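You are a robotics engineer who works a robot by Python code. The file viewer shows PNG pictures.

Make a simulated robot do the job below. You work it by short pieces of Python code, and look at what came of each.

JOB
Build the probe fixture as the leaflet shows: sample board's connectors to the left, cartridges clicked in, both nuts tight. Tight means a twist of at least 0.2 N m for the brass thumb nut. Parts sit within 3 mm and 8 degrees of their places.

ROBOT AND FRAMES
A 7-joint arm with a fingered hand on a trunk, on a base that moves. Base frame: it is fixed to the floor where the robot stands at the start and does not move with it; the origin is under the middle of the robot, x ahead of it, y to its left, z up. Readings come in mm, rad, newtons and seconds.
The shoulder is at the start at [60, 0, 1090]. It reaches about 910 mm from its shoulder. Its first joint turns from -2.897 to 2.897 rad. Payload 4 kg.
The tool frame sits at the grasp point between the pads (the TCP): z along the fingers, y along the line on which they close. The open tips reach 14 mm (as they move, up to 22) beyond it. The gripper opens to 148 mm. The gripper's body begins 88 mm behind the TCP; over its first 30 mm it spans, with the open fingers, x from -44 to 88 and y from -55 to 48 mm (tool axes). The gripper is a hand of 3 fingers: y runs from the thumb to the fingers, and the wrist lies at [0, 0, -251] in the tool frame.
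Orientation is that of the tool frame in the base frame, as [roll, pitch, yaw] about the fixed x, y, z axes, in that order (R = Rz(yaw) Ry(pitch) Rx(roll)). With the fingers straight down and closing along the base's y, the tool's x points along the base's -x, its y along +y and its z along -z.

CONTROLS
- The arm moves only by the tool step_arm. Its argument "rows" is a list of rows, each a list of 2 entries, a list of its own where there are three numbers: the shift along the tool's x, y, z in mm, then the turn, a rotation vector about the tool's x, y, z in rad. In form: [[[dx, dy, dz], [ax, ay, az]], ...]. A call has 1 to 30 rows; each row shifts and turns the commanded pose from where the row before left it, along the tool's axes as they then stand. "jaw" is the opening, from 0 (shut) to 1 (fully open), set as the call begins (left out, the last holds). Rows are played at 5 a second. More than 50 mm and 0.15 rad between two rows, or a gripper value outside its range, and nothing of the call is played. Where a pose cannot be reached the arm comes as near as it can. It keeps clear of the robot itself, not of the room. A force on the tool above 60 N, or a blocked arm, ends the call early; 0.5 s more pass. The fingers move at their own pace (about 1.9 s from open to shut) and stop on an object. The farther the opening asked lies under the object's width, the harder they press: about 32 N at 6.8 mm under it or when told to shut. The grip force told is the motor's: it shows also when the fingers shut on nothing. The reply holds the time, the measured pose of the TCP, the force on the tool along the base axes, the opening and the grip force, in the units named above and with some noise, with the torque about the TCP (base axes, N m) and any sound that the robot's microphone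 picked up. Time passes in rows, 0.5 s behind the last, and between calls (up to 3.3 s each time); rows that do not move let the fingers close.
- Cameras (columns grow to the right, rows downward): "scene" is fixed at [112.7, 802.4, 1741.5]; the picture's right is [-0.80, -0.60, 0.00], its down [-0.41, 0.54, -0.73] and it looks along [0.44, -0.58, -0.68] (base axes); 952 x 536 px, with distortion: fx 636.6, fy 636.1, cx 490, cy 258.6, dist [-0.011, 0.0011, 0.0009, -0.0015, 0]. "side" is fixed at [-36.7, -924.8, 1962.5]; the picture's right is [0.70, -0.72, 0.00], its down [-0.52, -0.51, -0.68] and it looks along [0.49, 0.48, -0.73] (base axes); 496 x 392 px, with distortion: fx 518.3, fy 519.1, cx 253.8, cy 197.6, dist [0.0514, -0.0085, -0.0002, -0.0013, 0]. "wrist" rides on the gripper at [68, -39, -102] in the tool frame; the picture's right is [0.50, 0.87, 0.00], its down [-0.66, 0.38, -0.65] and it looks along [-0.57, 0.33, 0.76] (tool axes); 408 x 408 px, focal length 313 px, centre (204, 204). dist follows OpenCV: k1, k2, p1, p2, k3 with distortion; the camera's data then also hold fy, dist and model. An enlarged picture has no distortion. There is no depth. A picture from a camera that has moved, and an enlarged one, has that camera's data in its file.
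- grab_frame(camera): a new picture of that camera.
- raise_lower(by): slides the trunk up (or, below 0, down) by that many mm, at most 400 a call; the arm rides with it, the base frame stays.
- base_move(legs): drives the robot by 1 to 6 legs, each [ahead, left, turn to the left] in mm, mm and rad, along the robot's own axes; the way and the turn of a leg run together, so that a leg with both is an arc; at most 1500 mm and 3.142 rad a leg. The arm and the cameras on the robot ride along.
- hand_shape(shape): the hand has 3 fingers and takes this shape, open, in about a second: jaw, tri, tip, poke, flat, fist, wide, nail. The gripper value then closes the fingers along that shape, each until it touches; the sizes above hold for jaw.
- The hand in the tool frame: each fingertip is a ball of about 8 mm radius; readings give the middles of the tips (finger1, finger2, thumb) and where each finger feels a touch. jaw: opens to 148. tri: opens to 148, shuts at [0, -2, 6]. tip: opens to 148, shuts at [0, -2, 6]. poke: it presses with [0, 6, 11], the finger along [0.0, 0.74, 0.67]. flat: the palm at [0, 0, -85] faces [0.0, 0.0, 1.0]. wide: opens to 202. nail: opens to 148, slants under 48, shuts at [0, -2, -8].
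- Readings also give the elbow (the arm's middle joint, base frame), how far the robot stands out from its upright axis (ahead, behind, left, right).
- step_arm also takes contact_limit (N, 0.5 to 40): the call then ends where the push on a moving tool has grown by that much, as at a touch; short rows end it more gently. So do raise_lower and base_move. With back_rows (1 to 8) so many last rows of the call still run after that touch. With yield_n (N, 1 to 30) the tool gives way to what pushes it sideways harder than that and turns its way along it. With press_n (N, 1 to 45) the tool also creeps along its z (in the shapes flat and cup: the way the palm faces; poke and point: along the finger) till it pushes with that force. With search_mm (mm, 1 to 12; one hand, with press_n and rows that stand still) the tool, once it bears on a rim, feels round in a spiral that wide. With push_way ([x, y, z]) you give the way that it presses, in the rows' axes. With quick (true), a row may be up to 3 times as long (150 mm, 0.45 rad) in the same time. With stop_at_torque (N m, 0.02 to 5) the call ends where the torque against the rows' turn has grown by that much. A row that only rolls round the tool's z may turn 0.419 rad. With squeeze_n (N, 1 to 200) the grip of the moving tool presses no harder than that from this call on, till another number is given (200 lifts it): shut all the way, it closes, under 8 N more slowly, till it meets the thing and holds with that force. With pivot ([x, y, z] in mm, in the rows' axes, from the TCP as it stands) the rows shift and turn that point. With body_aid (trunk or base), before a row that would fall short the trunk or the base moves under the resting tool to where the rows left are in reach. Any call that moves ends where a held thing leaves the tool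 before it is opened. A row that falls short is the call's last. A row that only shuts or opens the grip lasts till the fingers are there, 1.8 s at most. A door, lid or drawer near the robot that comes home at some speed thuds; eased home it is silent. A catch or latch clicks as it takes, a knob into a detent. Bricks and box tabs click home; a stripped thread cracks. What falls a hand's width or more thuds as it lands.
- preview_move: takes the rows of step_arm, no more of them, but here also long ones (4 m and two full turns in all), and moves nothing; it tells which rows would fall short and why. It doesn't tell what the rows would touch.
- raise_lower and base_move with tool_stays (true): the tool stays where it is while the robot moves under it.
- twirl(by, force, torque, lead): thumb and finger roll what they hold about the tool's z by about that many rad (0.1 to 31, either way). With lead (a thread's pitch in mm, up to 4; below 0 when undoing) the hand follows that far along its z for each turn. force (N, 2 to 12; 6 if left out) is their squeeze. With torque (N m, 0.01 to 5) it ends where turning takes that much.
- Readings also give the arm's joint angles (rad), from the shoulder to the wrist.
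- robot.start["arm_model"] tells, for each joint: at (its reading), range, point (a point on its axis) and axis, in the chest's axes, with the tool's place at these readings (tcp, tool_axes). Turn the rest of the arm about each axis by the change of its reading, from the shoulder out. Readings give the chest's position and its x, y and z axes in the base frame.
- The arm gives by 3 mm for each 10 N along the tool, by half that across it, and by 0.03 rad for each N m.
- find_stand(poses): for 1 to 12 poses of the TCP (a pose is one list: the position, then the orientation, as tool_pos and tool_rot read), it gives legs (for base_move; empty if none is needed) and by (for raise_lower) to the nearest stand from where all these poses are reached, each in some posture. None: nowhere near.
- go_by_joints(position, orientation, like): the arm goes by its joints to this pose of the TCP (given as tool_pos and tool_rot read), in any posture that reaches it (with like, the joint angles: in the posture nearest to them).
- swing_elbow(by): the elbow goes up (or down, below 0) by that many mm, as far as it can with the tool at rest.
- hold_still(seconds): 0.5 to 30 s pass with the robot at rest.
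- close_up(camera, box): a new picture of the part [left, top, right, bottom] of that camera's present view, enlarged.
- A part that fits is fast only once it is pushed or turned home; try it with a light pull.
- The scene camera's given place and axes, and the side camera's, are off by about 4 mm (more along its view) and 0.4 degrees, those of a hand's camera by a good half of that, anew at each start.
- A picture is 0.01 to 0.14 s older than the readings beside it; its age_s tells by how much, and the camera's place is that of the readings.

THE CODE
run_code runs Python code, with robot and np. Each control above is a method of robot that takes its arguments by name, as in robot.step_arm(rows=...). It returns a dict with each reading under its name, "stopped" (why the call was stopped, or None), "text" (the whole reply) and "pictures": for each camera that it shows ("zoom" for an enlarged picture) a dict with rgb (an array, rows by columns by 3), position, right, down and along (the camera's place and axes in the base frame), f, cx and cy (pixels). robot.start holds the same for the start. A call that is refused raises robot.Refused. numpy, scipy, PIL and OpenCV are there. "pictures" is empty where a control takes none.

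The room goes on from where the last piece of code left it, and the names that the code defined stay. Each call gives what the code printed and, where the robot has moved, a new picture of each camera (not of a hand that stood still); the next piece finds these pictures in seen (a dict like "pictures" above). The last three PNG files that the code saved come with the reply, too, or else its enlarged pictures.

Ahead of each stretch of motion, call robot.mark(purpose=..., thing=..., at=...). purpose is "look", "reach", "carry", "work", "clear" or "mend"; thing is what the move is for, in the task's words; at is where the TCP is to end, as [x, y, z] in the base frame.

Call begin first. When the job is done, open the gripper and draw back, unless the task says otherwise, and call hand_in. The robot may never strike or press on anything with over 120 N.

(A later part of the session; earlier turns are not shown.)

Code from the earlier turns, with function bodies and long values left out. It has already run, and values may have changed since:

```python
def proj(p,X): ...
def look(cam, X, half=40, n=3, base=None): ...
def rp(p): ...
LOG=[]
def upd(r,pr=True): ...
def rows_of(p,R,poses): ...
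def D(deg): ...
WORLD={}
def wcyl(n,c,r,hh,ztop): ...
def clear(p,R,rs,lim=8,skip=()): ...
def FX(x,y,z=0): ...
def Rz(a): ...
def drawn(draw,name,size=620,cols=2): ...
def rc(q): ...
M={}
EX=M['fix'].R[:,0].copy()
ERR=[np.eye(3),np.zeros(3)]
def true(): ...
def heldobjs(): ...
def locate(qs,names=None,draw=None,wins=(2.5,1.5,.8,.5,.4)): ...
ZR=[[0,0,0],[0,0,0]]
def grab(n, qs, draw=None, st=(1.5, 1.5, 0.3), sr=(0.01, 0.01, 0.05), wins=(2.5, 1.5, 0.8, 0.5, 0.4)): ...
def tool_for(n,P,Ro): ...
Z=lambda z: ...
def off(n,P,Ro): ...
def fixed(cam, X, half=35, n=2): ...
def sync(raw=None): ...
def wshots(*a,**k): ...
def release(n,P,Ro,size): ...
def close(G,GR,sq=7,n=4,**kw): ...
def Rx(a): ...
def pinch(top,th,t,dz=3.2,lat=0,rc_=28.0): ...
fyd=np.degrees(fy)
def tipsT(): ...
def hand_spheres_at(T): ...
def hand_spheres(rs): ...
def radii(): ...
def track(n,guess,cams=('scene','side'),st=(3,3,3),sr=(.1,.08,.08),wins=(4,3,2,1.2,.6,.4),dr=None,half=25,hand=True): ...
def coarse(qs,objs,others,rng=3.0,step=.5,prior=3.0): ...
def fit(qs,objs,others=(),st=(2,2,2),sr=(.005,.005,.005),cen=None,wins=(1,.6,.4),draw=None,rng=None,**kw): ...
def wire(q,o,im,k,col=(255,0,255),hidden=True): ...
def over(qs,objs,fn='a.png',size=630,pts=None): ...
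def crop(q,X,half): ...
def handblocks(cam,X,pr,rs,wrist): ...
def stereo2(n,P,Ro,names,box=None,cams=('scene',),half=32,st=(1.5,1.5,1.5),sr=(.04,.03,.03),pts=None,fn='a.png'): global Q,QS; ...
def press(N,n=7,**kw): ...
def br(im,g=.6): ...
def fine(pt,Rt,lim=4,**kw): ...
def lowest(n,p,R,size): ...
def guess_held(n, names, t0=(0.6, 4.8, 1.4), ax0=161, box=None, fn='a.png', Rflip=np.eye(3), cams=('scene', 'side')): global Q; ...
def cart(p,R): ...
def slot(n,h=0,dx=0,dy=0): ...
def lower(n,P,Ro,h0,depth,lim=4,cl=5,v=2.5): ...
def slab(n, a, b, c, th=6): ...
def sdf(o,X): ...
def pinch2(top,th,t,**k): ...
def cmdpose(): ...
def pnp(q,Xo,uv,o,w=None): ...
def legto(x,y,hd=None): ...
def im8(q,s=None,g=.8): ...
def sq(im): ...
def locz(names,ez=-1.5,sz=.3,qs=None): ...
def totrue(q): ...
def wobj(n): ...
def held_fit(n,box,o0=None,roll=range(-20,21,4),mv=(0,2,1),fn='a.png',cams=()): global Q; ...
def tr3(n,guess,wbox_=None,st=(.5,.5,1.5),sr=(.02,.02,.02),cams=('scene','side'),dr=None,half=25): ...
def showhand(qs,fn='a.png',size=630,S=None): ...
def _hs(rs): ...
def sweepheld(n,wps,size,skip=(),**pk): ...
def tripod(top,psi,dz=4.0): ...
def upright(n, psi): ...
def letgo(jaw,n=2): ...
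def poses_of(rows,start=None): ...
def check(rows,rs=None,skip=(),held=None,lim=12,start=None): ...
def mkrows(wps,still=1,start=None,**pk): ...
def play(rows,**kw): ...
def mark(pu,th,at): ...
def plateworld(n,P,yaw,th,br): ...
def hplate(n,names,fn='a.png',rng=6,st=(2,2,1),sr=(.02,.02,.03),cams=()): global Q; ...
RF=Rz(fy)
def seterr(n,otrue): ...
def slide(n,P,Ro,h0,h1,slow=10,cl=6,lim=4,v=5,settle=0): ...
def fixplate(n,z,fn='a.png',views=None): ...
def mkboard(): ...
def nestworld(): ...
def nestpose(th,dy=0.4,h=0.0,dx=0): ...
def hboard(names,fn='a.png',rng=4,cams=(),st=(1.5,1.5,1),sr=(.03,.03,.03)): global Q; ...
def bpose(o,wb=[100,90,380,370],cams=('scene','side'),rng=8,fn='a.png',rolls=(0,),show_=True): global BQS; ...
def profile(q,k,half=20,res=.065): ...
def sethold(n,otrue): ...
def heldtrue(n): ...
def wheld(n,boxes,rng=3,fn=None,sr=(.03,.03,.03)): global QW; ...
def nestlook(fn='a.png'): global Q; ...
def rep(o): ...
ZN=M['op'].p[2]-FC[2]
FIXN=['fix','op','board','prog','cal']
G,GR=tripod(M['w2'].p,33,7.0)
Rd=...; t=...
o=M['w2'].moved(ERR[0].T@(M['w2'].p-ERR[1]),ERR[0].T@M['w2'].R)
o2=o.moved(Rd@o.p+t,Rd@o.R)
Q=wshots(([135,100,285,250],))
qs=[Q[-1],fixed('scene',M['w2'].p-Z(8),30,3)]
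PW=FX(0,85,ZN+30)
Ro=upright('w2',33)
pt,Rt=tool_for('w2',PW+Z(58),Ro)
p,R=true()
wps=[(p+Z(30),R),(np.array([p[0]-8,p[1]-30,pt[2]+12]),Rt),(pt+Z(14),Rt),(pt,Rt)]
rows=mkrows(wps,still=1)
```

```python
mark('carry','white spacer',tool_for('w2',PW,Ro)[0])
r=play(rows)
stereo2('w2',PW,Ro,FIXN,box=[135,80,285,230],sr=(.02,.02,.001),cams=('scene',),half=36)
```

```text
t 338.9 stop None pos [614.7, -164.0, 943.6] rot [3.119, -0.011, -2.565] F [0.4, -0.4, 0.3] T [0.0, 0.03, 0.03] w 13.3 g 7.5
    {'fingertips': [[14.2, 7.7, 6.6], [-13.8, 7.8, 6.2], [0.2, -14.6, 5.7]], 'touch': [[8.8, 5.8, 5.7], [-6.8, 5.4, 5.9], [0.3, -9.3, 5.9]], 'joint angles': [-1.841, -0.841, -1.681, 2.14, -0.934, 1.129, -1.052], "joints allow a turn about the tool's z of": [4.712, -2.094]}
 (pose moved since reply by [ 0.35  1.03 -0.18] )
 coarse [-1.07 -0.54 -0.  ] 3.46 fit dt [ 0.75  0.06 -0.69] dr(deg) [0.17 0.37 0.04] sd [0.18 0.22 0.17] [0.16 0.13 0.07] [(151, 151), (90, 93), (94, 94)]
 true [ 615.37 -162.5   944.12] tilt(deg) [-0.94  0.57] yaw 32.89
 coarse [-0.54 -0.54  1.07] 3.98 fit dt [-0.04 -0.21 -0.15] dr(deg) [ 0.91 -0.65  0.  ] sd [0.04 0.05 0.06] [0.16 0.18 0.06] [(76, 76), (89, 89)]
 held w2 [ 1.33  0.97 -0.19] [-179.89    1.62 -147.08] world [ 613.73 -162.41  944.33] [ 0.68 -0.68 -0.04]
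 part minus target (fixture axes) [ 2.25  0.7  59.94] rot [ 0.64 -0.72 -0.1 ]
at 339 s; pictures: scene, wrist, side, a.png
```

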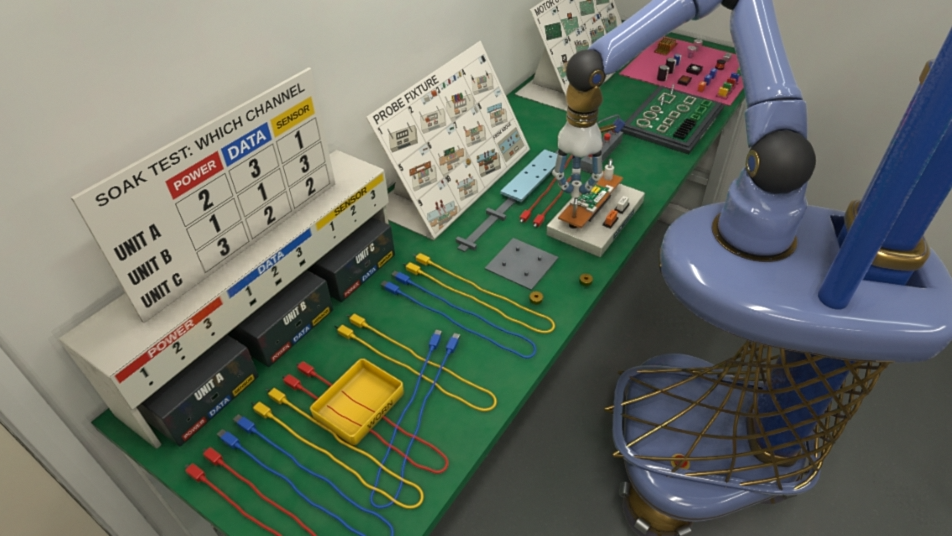

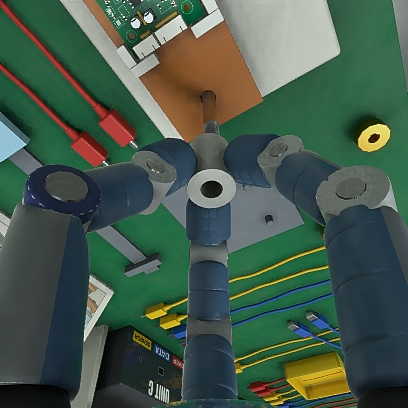

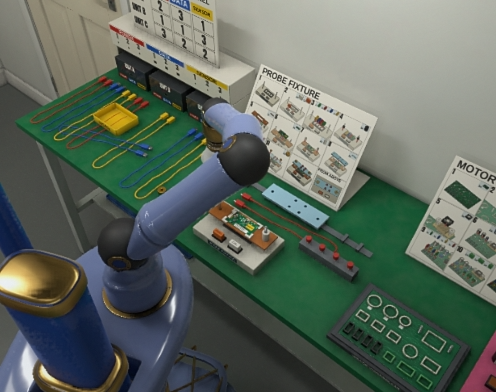

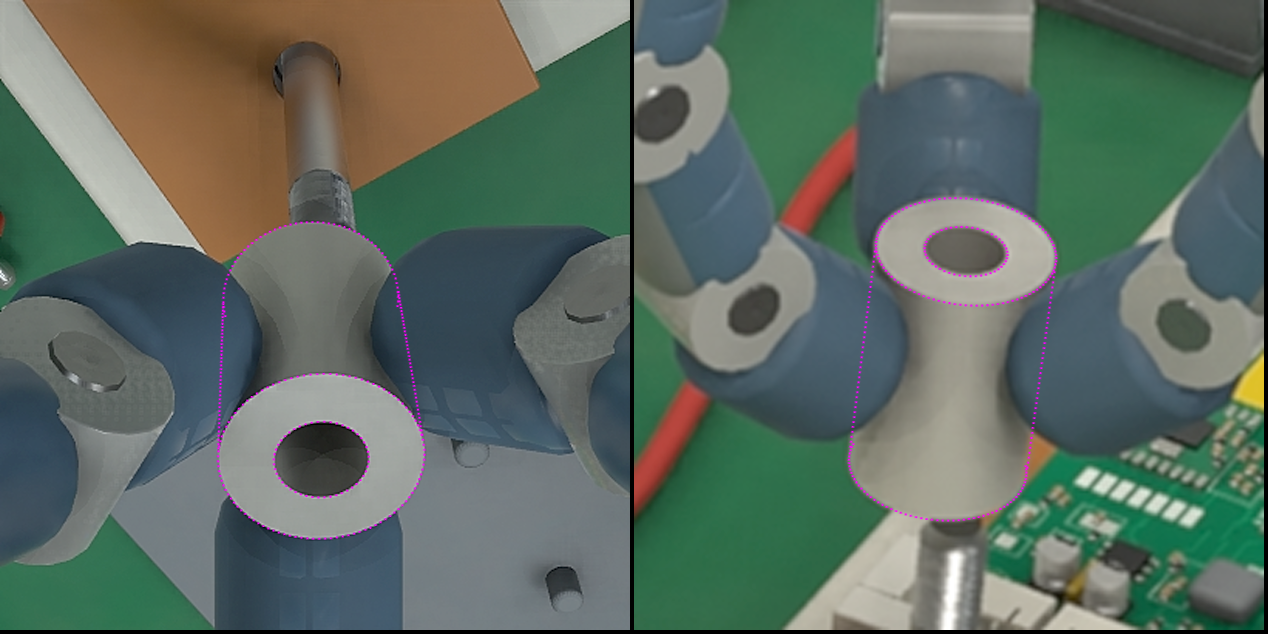

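```python
r=slide('w2',PW,Ro,56,0.6,slow=7.5,cl=8,settle=1)
stereo2('w2',PW,Ro,FIXN,box=[135,110,285,260],sr=(.02,.02,.001),cams=('scene',),half=36)
```

```text
t 342.2 stop None pos [611.7, -164.6, 884.0] rot [3.121, -0.029, -2.556] F [0.2, 0.8, 1.4] T [-0.01, 0.03, 0.02] w 13.3 g 7.4
    {'fingertips': [[12.9, 7.7, 6.6], [-13.8, 7.8, 6.2], [0.2, -14.6, 5.7]], 'touch': [[8.7, 4.7, 5.7], [-6.9, 5.9, 5.9], [1.0, -8.6, 6.8]], 'joint angles': [-1.936, -0.913, -1.845, 2.18, -1.07, 1.028, -0.979], "joints allow a turn about the tool's z of": [4.538, -2.094]}
 (pose moved since reply by [0.24 1.14 1.34] )
 coarse [-1.07 -0.    1.61] 3.67 fit dt [ 0.08  0.47 -0.56] dr(deg) [-0.02  0.27  0.15] sd [0.05 0.07 0.13] [0.13 0.08 0.07] [(166, 166), (50, 50), (15, 15), (32, 33)]
 true [ 612.93 -163.93  884.3 ] tilt(deg) [-1.69  0.17] yaw 33.37
 coarse [-0.   -0.    0.54] 4.21 fit dt [ 0.1  -0.01 -0.28] dr(deg) [-0.02  0.29 -0.  ] sd [0.04 0.05 0.07] [0.18 0.22 0.06] [(59, 59), (63, 65)]
 held w2 [ 1.27  0.91 -0.45] [-179.91    1.33 -147.08] world [ 611.39 -163.87  884.79] [0.27 0.36 0.46]
 part minus target (fixture axes) [-0.18 -0.61  0.4 ] rot [0.29 0.34 0.39]
at 342 s; pictures: scene, wrist, side, a.png
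```

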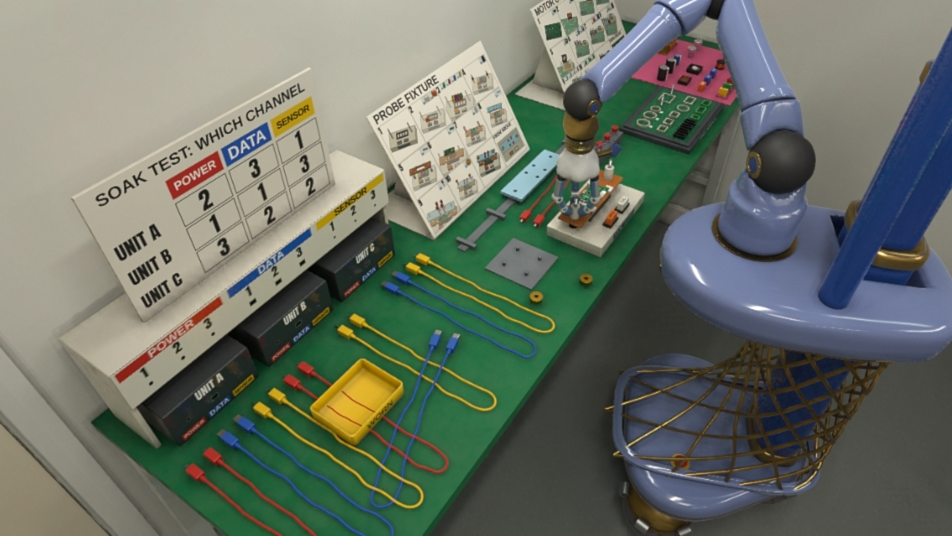

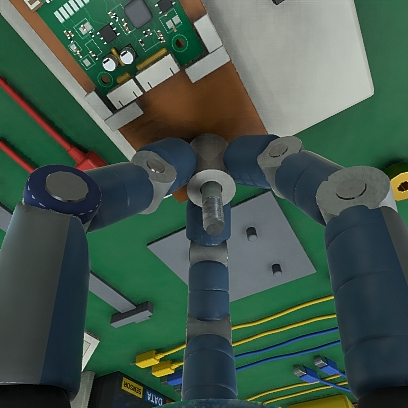

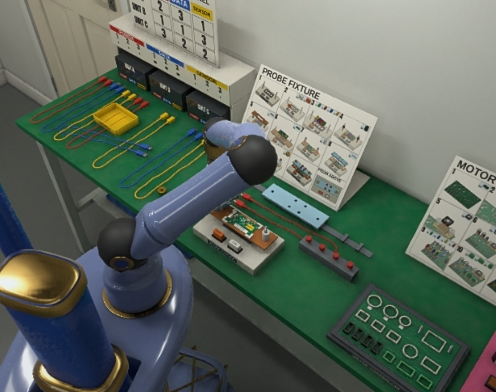

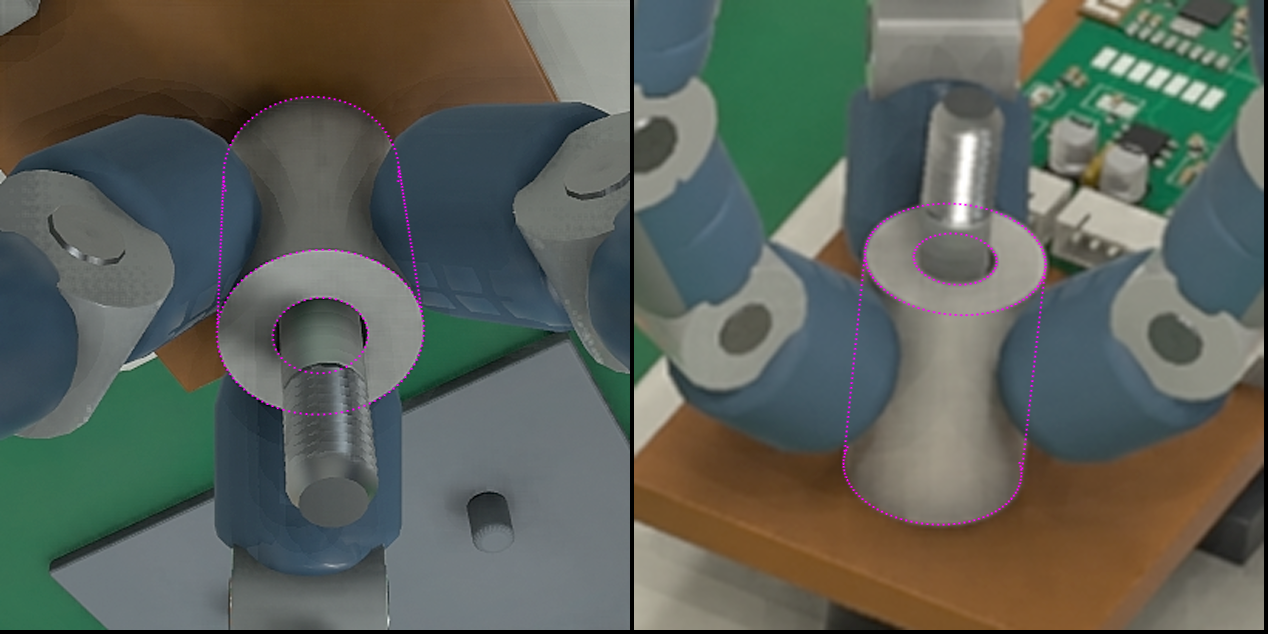

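```python
for k in ('bp','supbp-1','supbp1','strip','board','leaflet','leaflet2','holder','p1','tipA','tipB','plugA','plugB'): print(k,WORLD[k])
print(M['bp'].p,np.degrees(rp(M['bp'].R)), vars(M['bp']).keys())
z=robot.close_up(camera='scene',box=[360,40,560,240])
z2=robot.close_up(camera='side',box=[240,60,390,210])
```

```text
bp ('b', array([ 799.73, -286.74,  814.54]), array([ 29., 105.,   4.]), np.float64(0.06255662614996216))
supbp-1 ('b', array([ 803.48, -346.63,  805.  ]), array([29. ,  5. ,  5.5]), np.float64(0.06255662614996216))
supbp1 ('b', array([ 795.97, -226.86,  805.  ]), array([29. ,  5. ,  5.5]), np.float64(0.06255662614996216))
strip ('b', array([ 800.02, -291.68,  800.9 ]), array([ 10. , 280. ,   1.5]), np.float64(0.06255662614996216))
board ('b', array([ 617.41, -248.41,  857.76]), array([22.5, 45. ,  3.5]), np.float64(0.06255662614996216))
leaflet ('B', array([ 939.41, -175.5 ,  932.  ]), array([211.57, 151.87,   3.  ]), array([[ 0.07,  0.49, -0.87],
       [-1.  ,  0.04, -0.06],
       [ 0.  ,  0.87,  0.49]]))
leaflet2 ('B', array([ 977.62, -823.83,  931.5 ]), array([211.93, 150.53,   3.  ]), array([[ 0.06,  0.49, -0.87],
       [-1.  ,  0.03, -0.06],
       [ 0.  ,  0.87,  0.49]]))
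holder ('b', array([ 717.36, -481.66,  814.4 ]), array([16.5, 88.5, 14.4]), np.float64(0.06255662614996216))
p1 ('c', array([ 712.74, -412.03,  838.97]), array([ 7. , 10.5]), 0)
tipA ('b', array([804.45, 683.29, 805.7 ]), array([4.5, 2.5, 2.5]), np.float64(0.06255662614996216))
tipB ('b', array([807.45, 649.29, 805.7 ]), array([4.5, 2.5, 2.5]), np.float64(0.06255662614996216))
plugA ('b', array([787.01, 682.45, 805.75]), array([13.  ,  7.75,  5.75]), np.float64(0.06255662614996216))
plugB ('b', array([790.01, 647.95, 805.75]), array([13.  ,  7.75,  5.75]), np.float64(0.06255662614996216))
[ 799.73 -286.74  818.54] [-0.   -0.    3.59] dict_keys(['p', 'R', 'boxes', 'cyls', 'segs', 'circ'])
at 342 s; pictures: 2156_zoom.png, 2157_zoom.png
```

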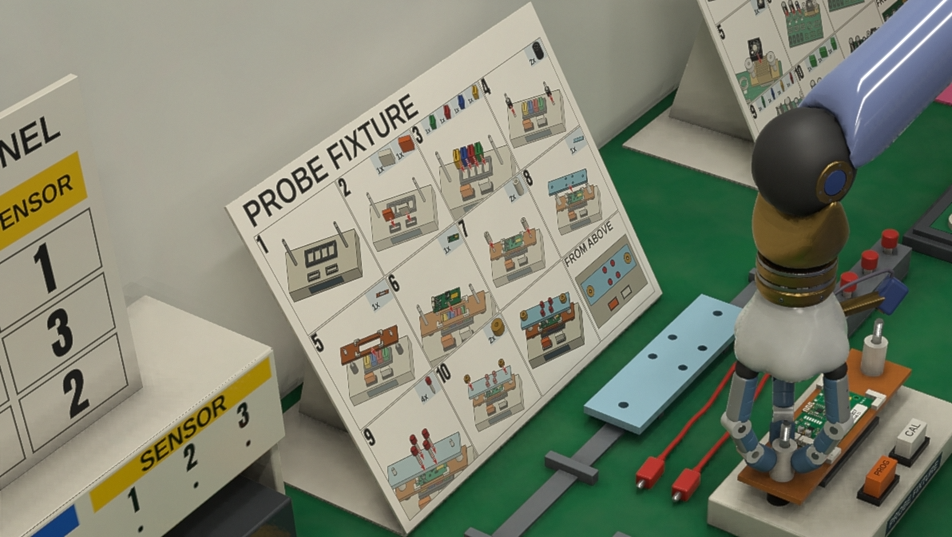

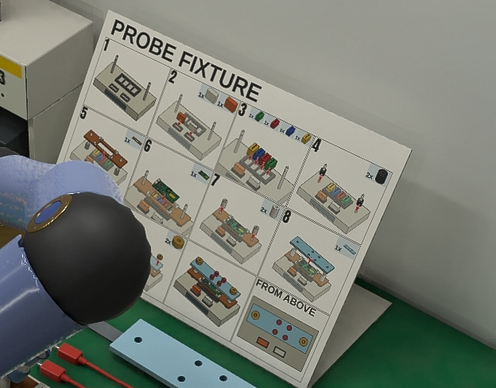

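```python
GB=M['bp'].p-13.8*EX+Z(-4+5.9); GRB=D(fyd+90)
def tips_at(j): 
    r=8+74*j; return np.array([[r*.866,r*.5,6],[-r*.866,r*.5,6],[0,-r,6]])
T=GB+tips_at(.635)@GRB.T; print(T)
q=look('side',np.array([770,-286,803.]),110,3); q2=look('scene',np.array([770,-286,803.]),110,3)
from PIL import Image, ImageDraw
ims=[]
for qq in (q,q2):
    im=Image.fromarray(im8(qq['rgb']) if qq['rgb'].dtype!=np.uint8 else qq['rgb']); s=630/im.size[0]; im=im.resize((630,int(im.size[1]*s)),Image.LANCZOS); d=ImageDraw.Draw(im)
    for t in T:
        for a in np.linspace(0,6.28,40):
            u=proj(qq,np.array([t[0]+10*np.cos(a),t[1]+10*np.sin(a),803.]))[0]*s; d.ellipse([u[0]-1,u[1]-1,u[0]+1,u[1]+1],fill=(255,0,255))
    ims.append(im)
W=Image.new('RGB',(1264,520)); W.paste(ims[0],(0,0)); W.paste(ims[1],(634,0)); W.save('a.png')
```

```text
[[ 761.49 -336.85  814.44]
 [ 755.53 -241.8   814.44]
 [ 840.83 -284.17  814.44]]
at 342 s; pictures: a.png
```

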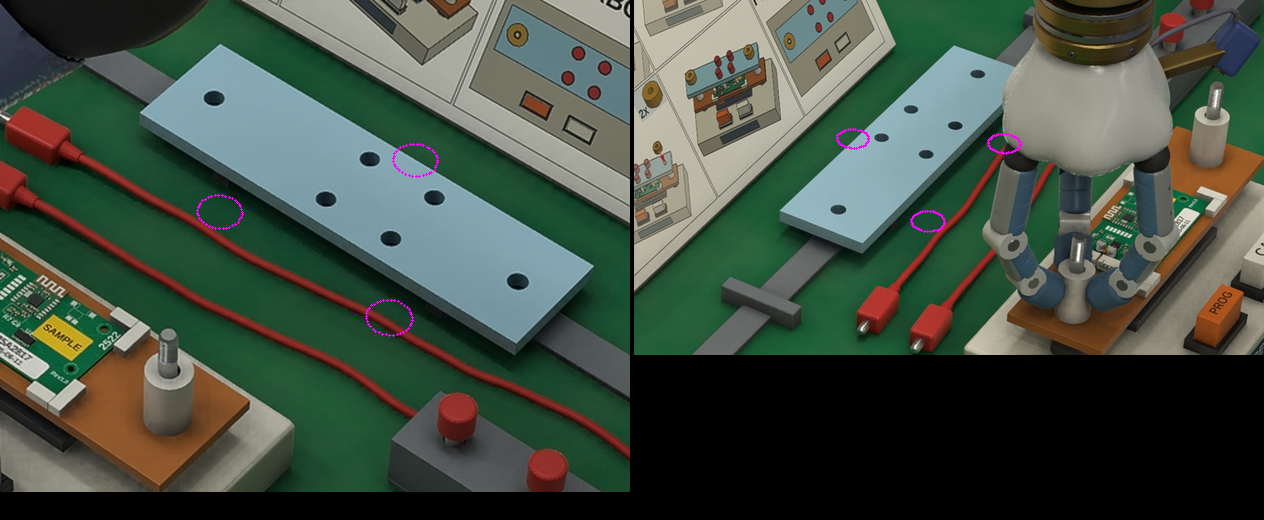

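```python
for L in LOG:
    if L.get('gripper_width',0)>55 and L.get('grip_force',0)>3: print(L['time'],L['gripper_width'],L['grip_force'],L['fingertips'],L.get('touch'),L['wrist_force'])
PSB=fyd-90
GB=M['bp'].p+12.5*EX+Z(-3.5+5.9); GRB=D(PSB)
print(GB+tips_at(.65)@GRB.T)
p,R=true()
mid=Rz(np.radians(-60))@R
wps=[(np.array([p[0],p[1],942.]),R)]
rows1=mkrows(wps,still=0); print(check(rows1,rs=tips_at(.2),skip=('w2',)))
wps=[(np.array([p[0],p[1],945.]),R),(np.array([720,-235,945.]),D(-35)),(GB+Z(70),GRB),(GB+Z(22),GRB)]
rows=mkrows(wps,still=1); 
for j in (.3,.45,.65): print(j,check(rows,rs=tips_at(j),lim=20))
print(clear(GB,GRB,tips_at(.65),20))
for i,(a,b) in enumerate(poses_of(rows,None)[::1][:6]): print(a)
```

```text
242.1 70.5 9.9 [[32.0, 22.4, 5.1], [-32.5, 21.9, 5.1], [-0.3, -45.9, 5.6]] [[32.3, 17.0, 6.0], [-33.1, 17.3, 4.9], [0.2, -40.9, 5.9]] [0.2, -0.5, 0.9]
245.8 71.1 10.6 [[33.5, 19.3, 4.6], [-32.5, 20.0, 5.6], [0.3, -47.6, 6.4]] [[32.5, 15.1, 4.9], [-33.1, 15.0, 5.4], [-0.4, -42.8, 5.2]] [-0.8, 0.3, -0.3]
248.2 71.9 10.5 [[33.5, 19.3, 4.6], [-32.5, 20.0, 5.6], [0.3, -47.6, 6.4]] [[33.4, 14.4, 4.9], [-32.9, 15.1, 5.0], [-0.3, -43.1, 5.7]] [-0.2, 0.4, 1.5]
249.3 71.8 9.4 [[33.5, 19.3, 4.6], [-32.5, 20.0, 5.6], [0.3, -47.6, 6.4]] [[33.2, 15.4, 5.1], [-32.6, 14.9, 5.4], [-0.9, -43.1, 6.0]] [-1.1, 0.1, -0.8]
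252.0 71.8 9.8 [[33.5, 19.3, 4.6], [-32.5, 20.0, 5.6], [0.3, -47.6, 6.4]] [[33.2, 14.6, 5.2], [-33.1, 15.2, 5.3], [0.4, -42.9, 5.9]] [0.0, -0.1, -0.4]
[[ 837.16 -235.72  814.94]
 [ 843.23 -332.7   814.94]
 [ 756.21 -289.47  814.94]]
4 rows; hand {'postL': (10.3, 'f1')} held {} 
(True, 10.3)
23 rows; hand {'postL': (17.7, 'f1'), 'op': (18.4, 'th'), 'op_6': (16.1, 'th'), 'op_7': (13.7, 'th'), 'board': (13.9, 'th'), 'bp': (7.6, 'f1')} held {} 
0.3 (True, 7.6)
23 rows; hand {'op': (18.6, 'th'), 'op_6': (13.6, 'th'), 'op_7': (13.6, 'th'), 'board': (11.7, 'th'), 'bp': (9.1, 'f2')} held {} 
0.45 (True, 9.1)
23 rows; hand {'op': (18.8, 'th'), 'op_6': (13.8, 'th'), 'op_7': (16.9, 'th'), 'board': (13.2, 'th'), 'bp': (13.1, 'f2')} held {} 
0.65 (True, 13.1)
{'table': (5.5, 'f1'), 'bp': (3.0, 'f1'), 'supbp-1': (4.4, 'f2'), 'supbp1': (4.4, 'f1')}
[ 612.93 -163.93  889.21]
[ 612.93 -163.93  894.12]
[ 612.93 -163.93  898.44]
[ 612.93 -163.93  902.76]
[ 612.93 -163.93  907.08]
[ 612.93 -163.93  911.4 ]
at 342 s; pictures: scene, wrist, side
```

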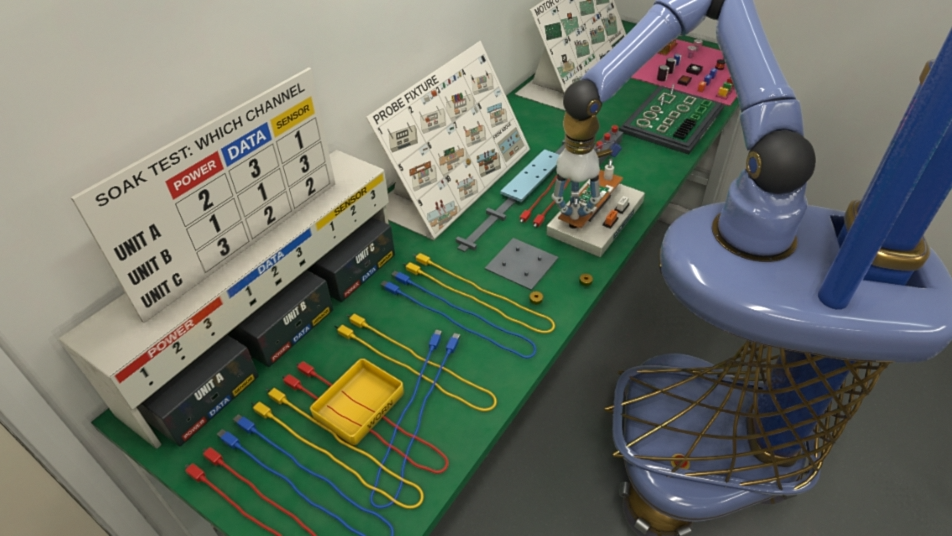

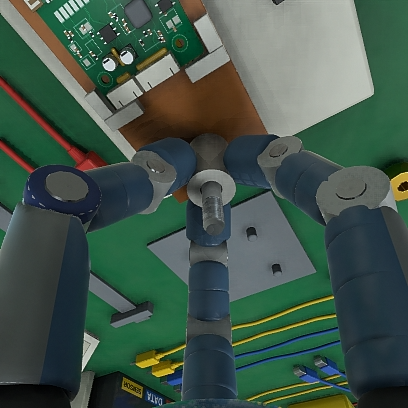

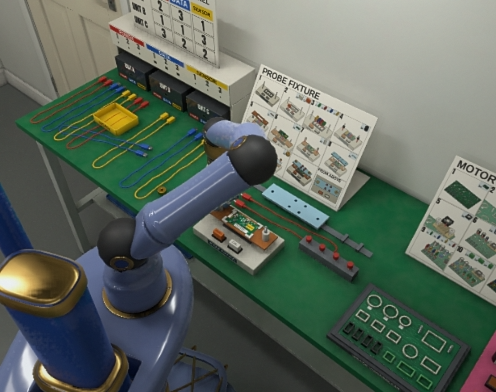

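```python
GB=M['bp'].p+13.3*EX+Z(-3.5+5.9)
mark('clear','white spacer',true()[0]+Z(55))
letgo(0.2,1)
release('w2',FX(-0.2,84.4,ZN+30),Ro,None); wcyl('w2',FX(-0.2,84.4,ZN+30),10,30,FX(0,0,ZN+30)[2])
sync(); p,R=true()
wps=[(np.array([p[0],p[1],945.]),R),(np.array([720,-235,945.]),D(-35)),(GB+Z(70),GRB),(GB+Z(22),GRB)]
rows=mkrows(wps,still=1)
mark('reach','blue top plate',GB)
r=play(rows,jaw=0.645)
Q=wshots(([0,0,204,204],[204,0,408,204],[0,204,204,408],[204,204,408,408]))
dr={}; locate(Q,['bp','holder','p1','p2','p3','p4'],draw=dr); drawn(dr,'a.png',500,2); print(true()[0]-GB)
```

```text
t 343.4 stop None pos [611.6, -164.7, 883.9] rot [3.121, -0.029, -2.556] F [0.0, -0.6, 0.1] T [-0.01, -0.04, -0.01] w 28.1 g 0.1
    {'mean force': [0.06, 0.16, 0.61], 'fingertips': [[19.6, 12.9, 6.0], [-18.6, 10.7, 6.3], [0.0, -23.1, 5.1]], 'joint angles': [-1.936, -0.913, -1.845, 2.18, -1.07, 1.028, -0.979], "joints allow a turn about the tool's z of": [4.538, -2.094]}
 (pose moved since reply by [0.17 1.13 1.35] )
t 348.2 stop None pos [811.8, -286.8, 842.9] rot [-3.133, 0.007, 1.631] F [0.7, -0.2, 0.3] T [-0.02, 0.04, 0.0] w 95.5 g 0.1
    {'fingertips': [[47.4, 27.8, 6.2], [-47.4, 28.6, 6.0], [0.2, -55.8, 6.3]], 'joint angles': [-2.126, -1.086, -2.26, 1.407, -0.894, 1.08, 0.428], "joints allow a turn about the tool's z of": [2.618, -3.491]}
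 (pose moved since reply by [-0.24  0.1  -0.28] )
 coarse [-0.54 -1.07 -0.  ] 4.43 fit dt [0.18 0.08 0.14] dr(deg) [ 0.08  0.13 -0.11] sd [0.08 0.09 0.12] [0.06 0.14 0.04] [(88, 88), (39, 39), (96, 96), (1, 1)]
 true [ 811.92 -285.71  842.48] tilt(deg) [-0.34 -0.49] yaw -86.62
[-1.08  0.2  21.54]
at 348 s; pictures: scene, wrist, side, a.png
```

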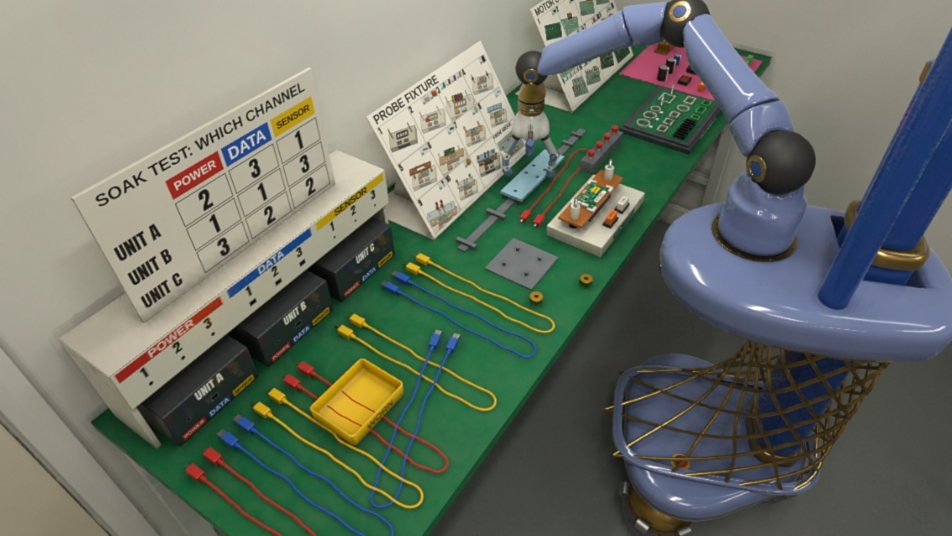

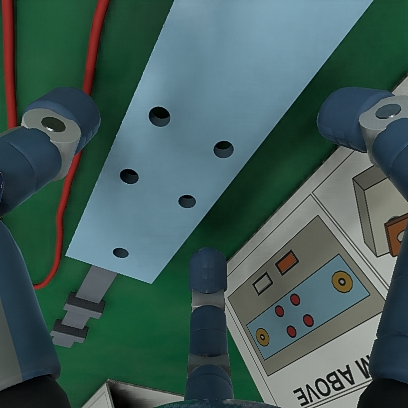

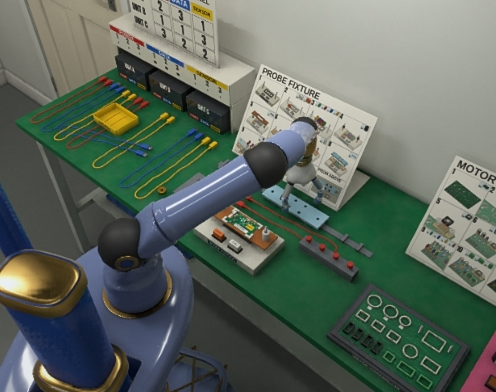

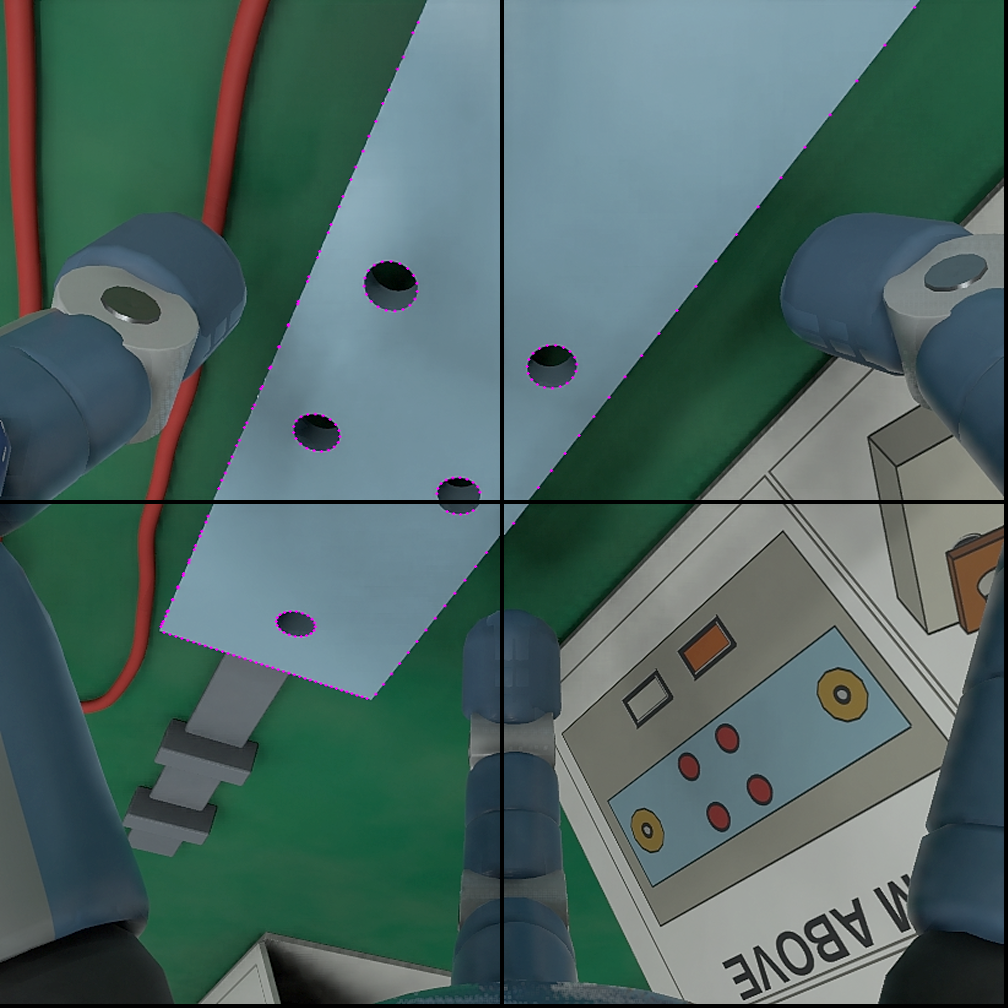

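```python
p,R=true()
rows=rows_of(p,R,[(GB+Z(15),GRB),(GB+Z(9),GRB),(GB+Z(4),GRB),(GB+Z(0),GRB)])
r=upd(robot.step_arm(rows=rows,contact_limit=5))
Q=wshots(([0,0,204,204],[204,0,408,204],[0,204,204,408],[204,204,408,408]))
dr={}; locate(Q,['bp'],draw=dr); drawn(dr,'a.png',500,2); print((true()[0]-GB)@RF)
p,R=true(); print(((p+tipsT()@R.T)-M['bp'].p)@RF)
```

```text
t 349.6 stop None pos [812.8, -286.7, 821.9] rot [-3.14, -0.001, 1.63] F [0.2, 0.2, 0.4] T [0.01, -0.01, 0.0] w 95.5 g 0.0
    {'fingertips': [[47.4, 27.8, 6.2], [-47.4, 28.6, 6.0], [0.2, -55.8, 6.3]], 'joint angles': [-2.131, -1.122, -2.279, 1.408, -0.92, 1.04, 0.436], "joints allow a turn about the tool's z of": [2.618, -3.491]}
 (pose moved since reply by [-1.49  0.33 -1.07] )
 coarse [-1.61  0.54  0.54] 4.4 fit dt [ 0.21 -0.36 -0.05] dr(deg) [ 0.04  0.13 -0.03] sd [0.03 0.08 0.09] [0.04 0.12 0.03] [(60, 60), (35, 35), (120, 120), (5, 5)]
 true [ 812.71 -286.55  820.35] tilt(deg) [ 0.07 -0.19] yaw -86.62
[-0.33 -0.62 -0.59]
[[ 40.94  46.66  -4.52]
 [ 41.4  -48.14  -4.  ]
 [-42.82  -0.24  -4.55]]
at 350 s; pictures: scene, wrist, side, a.png
```

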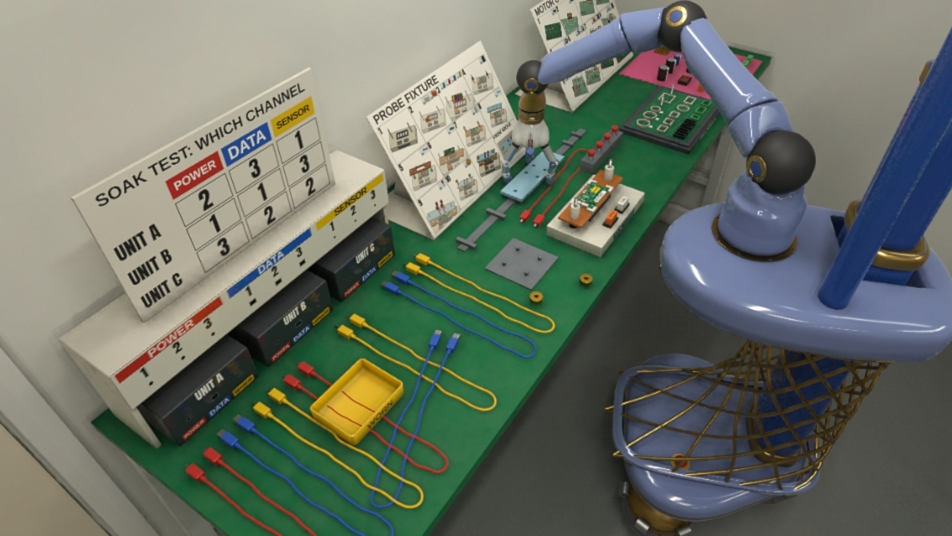

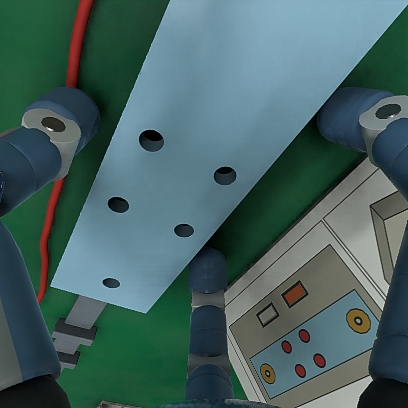

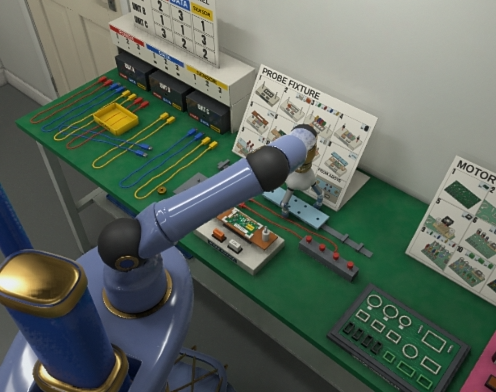

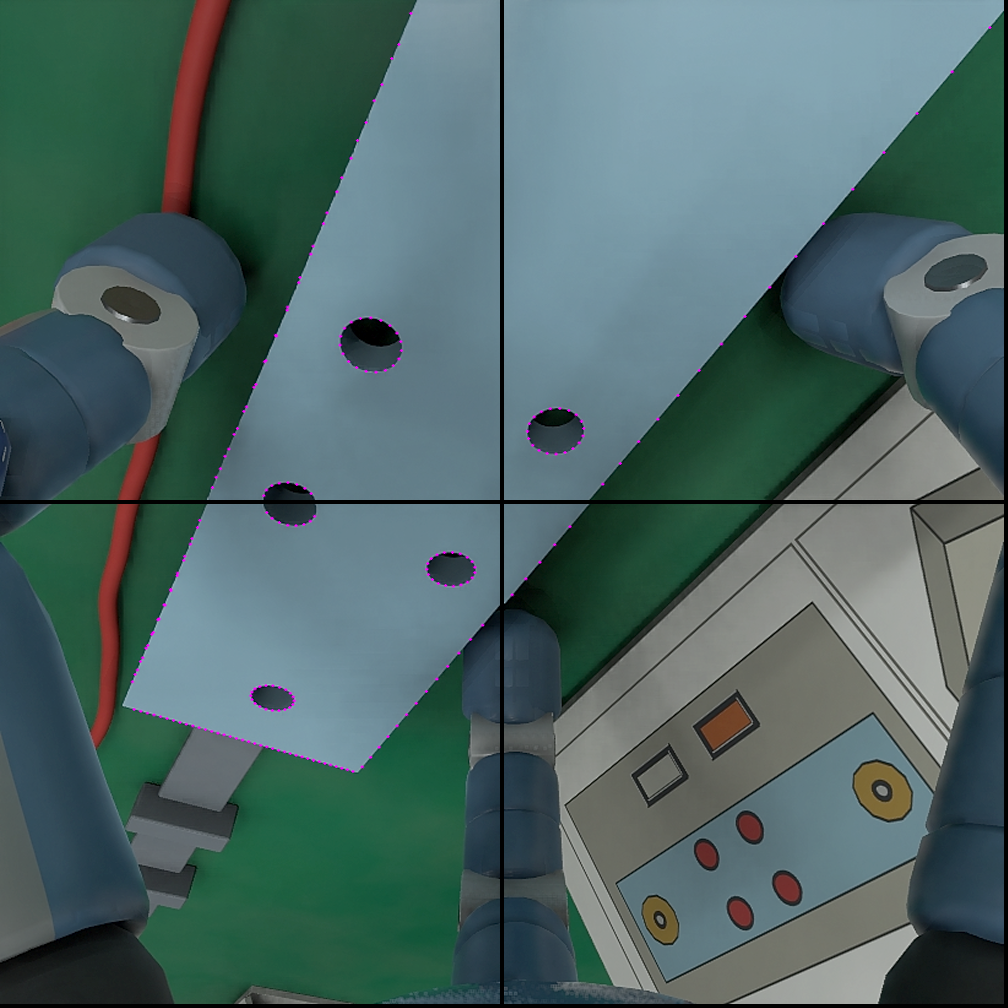

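```python
p,R=true()
rows=rows_of(p,R,[(p+Z(.6),R)])+[ZR]*3
r=upd(robot.step_arm(rows=rows,jaw=0.3,squeeze_n=12))
hplate('bp',None,fn='a.png')
del WORLD['bp']
PB=FX(0,0,ZN+30+8); RoB=RF.copy()
off('bp',M['bp'].p,RoB)
```

```text
t 351.3 stop None pos [813.0, -287.2, 821.1] rot [-3.14, -0.001, 1.63] F [-0.5, -0.2, -0.4] T [0.0, 0.0, -0.01] w 69.0 g 12.3
    {'mean force': [0.04, -0.24, -0.13], 'fingertips': [[28.5, 17.9, 4.2], [-26.4, 18.6, 5.1], [0.5, -50.1, 5.8]], 'touch': [[26.6, 13.1, 5.8], [-27.2, 14.3, 4.7], [-1.0, -45.7, 6.0]], 'joint angles': [-2.128, -1.121, -2.278, 1.412, -0.92, 1.038, 0.438], "joints allow a turn about the tool's z of": [2.618, -3.491]}
 (pose moved since reply by [-0.7  -0.22  1.87] )
 coarse [-0. -0. -0.] 3.78 fit dt [-0.27  0.11  0.13] dr(deg) [-0.1  -0.85  0.26] sd [0.04 0.09 0.12] [0.05 0.17 0.04] [(58, 58), (34, 34), (109, 110), (4, 4)]
 held bp [  1.86 -15.01   2.07] [-179.97    0.7    89.57] world [ 798.6  -286.64  820.38] [-0.15 -0.85  3.85]
 coarse [0. 0. 0.] 4.36 fit dt [ 0.03 -0.07 -0.1 ] dr(deg) [-0.02 -0.13  0.01] sd [0.04 0.09 0.11] [0.05 0.16 0.04] [(43, 43), (33, 35), (101, 102), (4, 4)]
 held bp [  1.79 -14.98   2.18] [-179.99    0.84   89.56] world [ 798.63 -286.7   820.28] [-0.18 -0.98  3.86]
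 tips in part frame [[33.1, 26.5, -2.5], [33.3, -28.5, -3.4], [-35.2, -1.0, -3.1]]
 part minus target (fixture axes) [-1.09  0.11  1.74] rot [-0.18 -0.98  0.27]
at 351 s; pictures: scene, wrist, side, a.png
```

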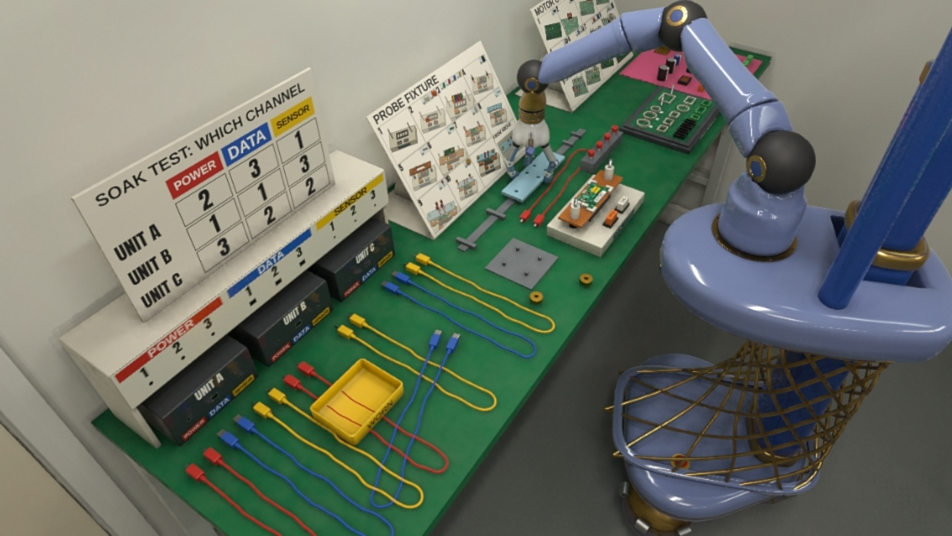

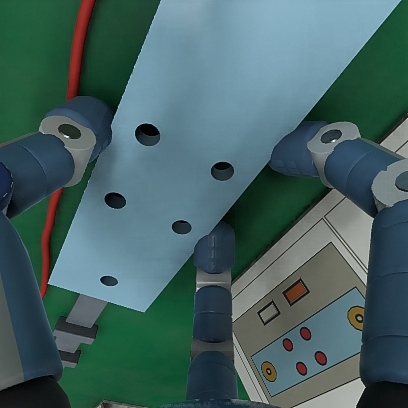

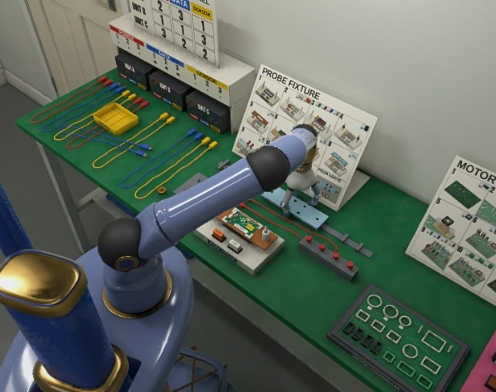

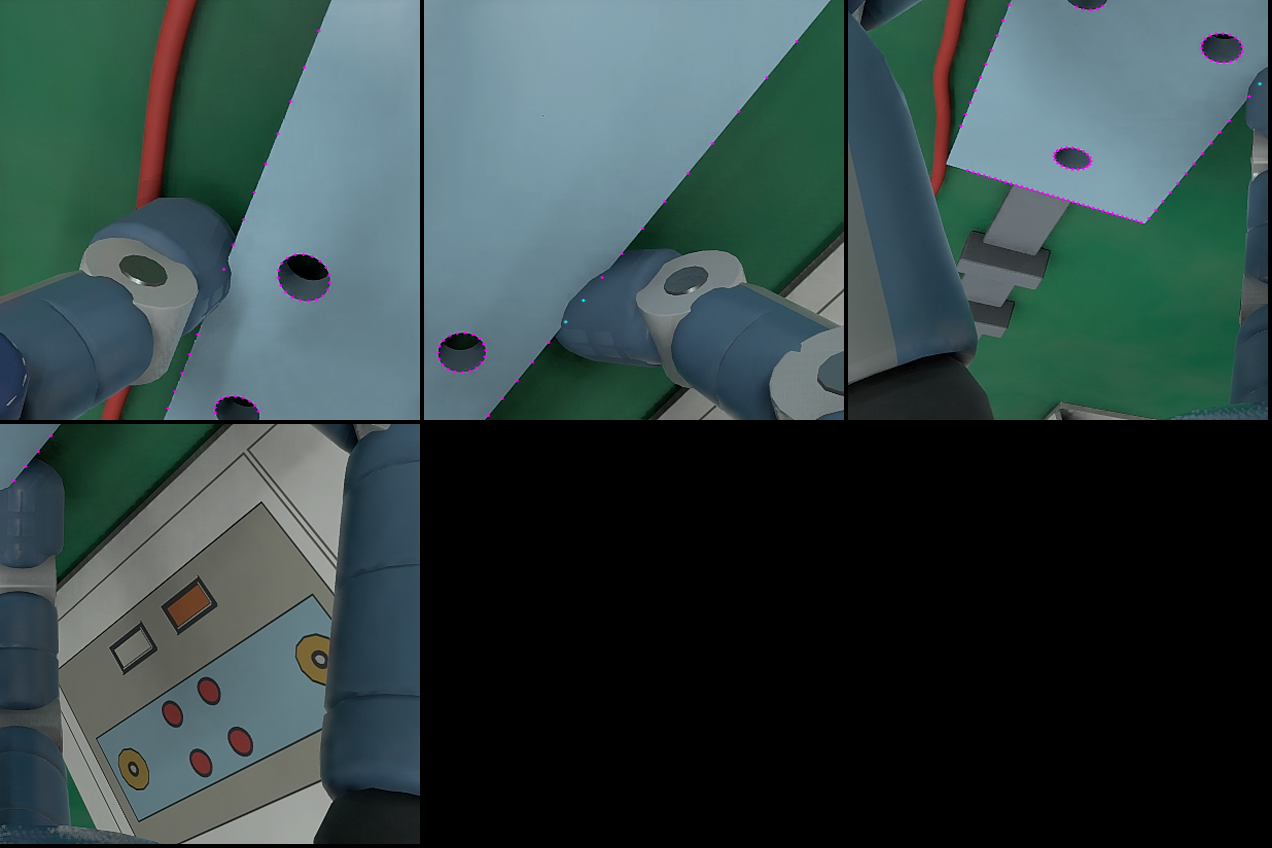

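```python
pt,Rt=tool_for('bp',PB+Z(29),RoB); p,R=true()
wps=[(p+Z(45),R),(np.array([735,-265,pt[2]+16]),Rt),(pt+Z(16),Rt),(pt,Rt)]
rows=mkrows(wps,still=2,vmax=30); ok,c=check(rows,held=('bp',(58,210,8)),skip=('supbp-1','supbp1','strip','table'))
if ok:
    mark('carry','blue top plate',tool_for('bp',PB,RoB)[0])
    r=play(rows)
    hplate('bp',FIXN+['w1','w2','holder','p1','p2'],fn='a.png')
    off('bp',PB,RoB)
```

```text
14 rows; hand {} held {'postL': 6.4, 'postR': 6.4} 
t 354.6 stop None pos [629.8, -249.4, 923.3] rot [-3.124, -0.005, 1.628] F [-0.1, 0.2, -1.8] T [0.0, -0.04, -0.01] w 69.4 g 12.6
    {'mean force': [0.5, 0.28, -1.02], 'fingertips': [[29.7, 17.8, 5.1], [-26.9, 17.8, 5.3], [-0.4, -50.5, 6.1]], 'touch': [[28.9, 10.7, 5.7], [-27.2, 12.1, 4.5], [1.0, -45.9, 5.7]], 'joint angles': [-1.768, -0.611, -1.995, 2.143, -0.733, 0.885, 0.614], "joints allow a turn about the tool's z of": [2.793, -4.014]}
 (pose moved since reply by [ 1.18 -0.67  0.45] )
 coarse [-0.   -0.54  1.07] 3.41 fit dt [-0.27 -0.03  0.3 ] dr(deg) [ 0.1  -0.16 -0.01] sd [0.29 0.18 0.44] [0.13 0.15 0.05] [(143, 150), (66, 69)]
 true [ 631.25 -249.5   922.38] tilt(deg) [-1.1   0.13] yaw -86.6
 coarse [-0. -0. -0.] 3.58 fit dt [-0.3   0.23 -0.04] dr(deg) [-0.16  0.1   0.37] sd [0.04 0.09 0.12] [0.05 0.17 0.04] [(45, 45), (34, 35), (96, 97), (4, 4)]
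 held bp [  2.14 -16.98   2.25] [179.85   0.72  89.19] world [ 614.13 -248.37  920.46] [0.06 0.36 4.2 ]
 coarse [0. 0. 0.] 4.17 fit dt [0.   0.01 0.01] dr(deg) [-0.    0.01 -0.  ] sd [0.04 0.09 0.11] [0.05 0.17 0.04] [(44, 44), (34, 35), (96, 97), (4, 4)]
 held bp [  2.14 -16.98   2.25] [179.85   0.71  89.19] world [ 614.13 -248.36  920.46] [0.06 0.37 4.2 ]
 tips in part frame [[35.1, 27.1, -3.2], [34.3, -29.5, -3.6], [-33.6, -2.1, -3.4]]
 part minus target (fixture axes) [-2.72 -0.11 28.07] rot [0.06 0.38 0.62]
at 355 s; pictures: scene, wrist, side, a.png
```

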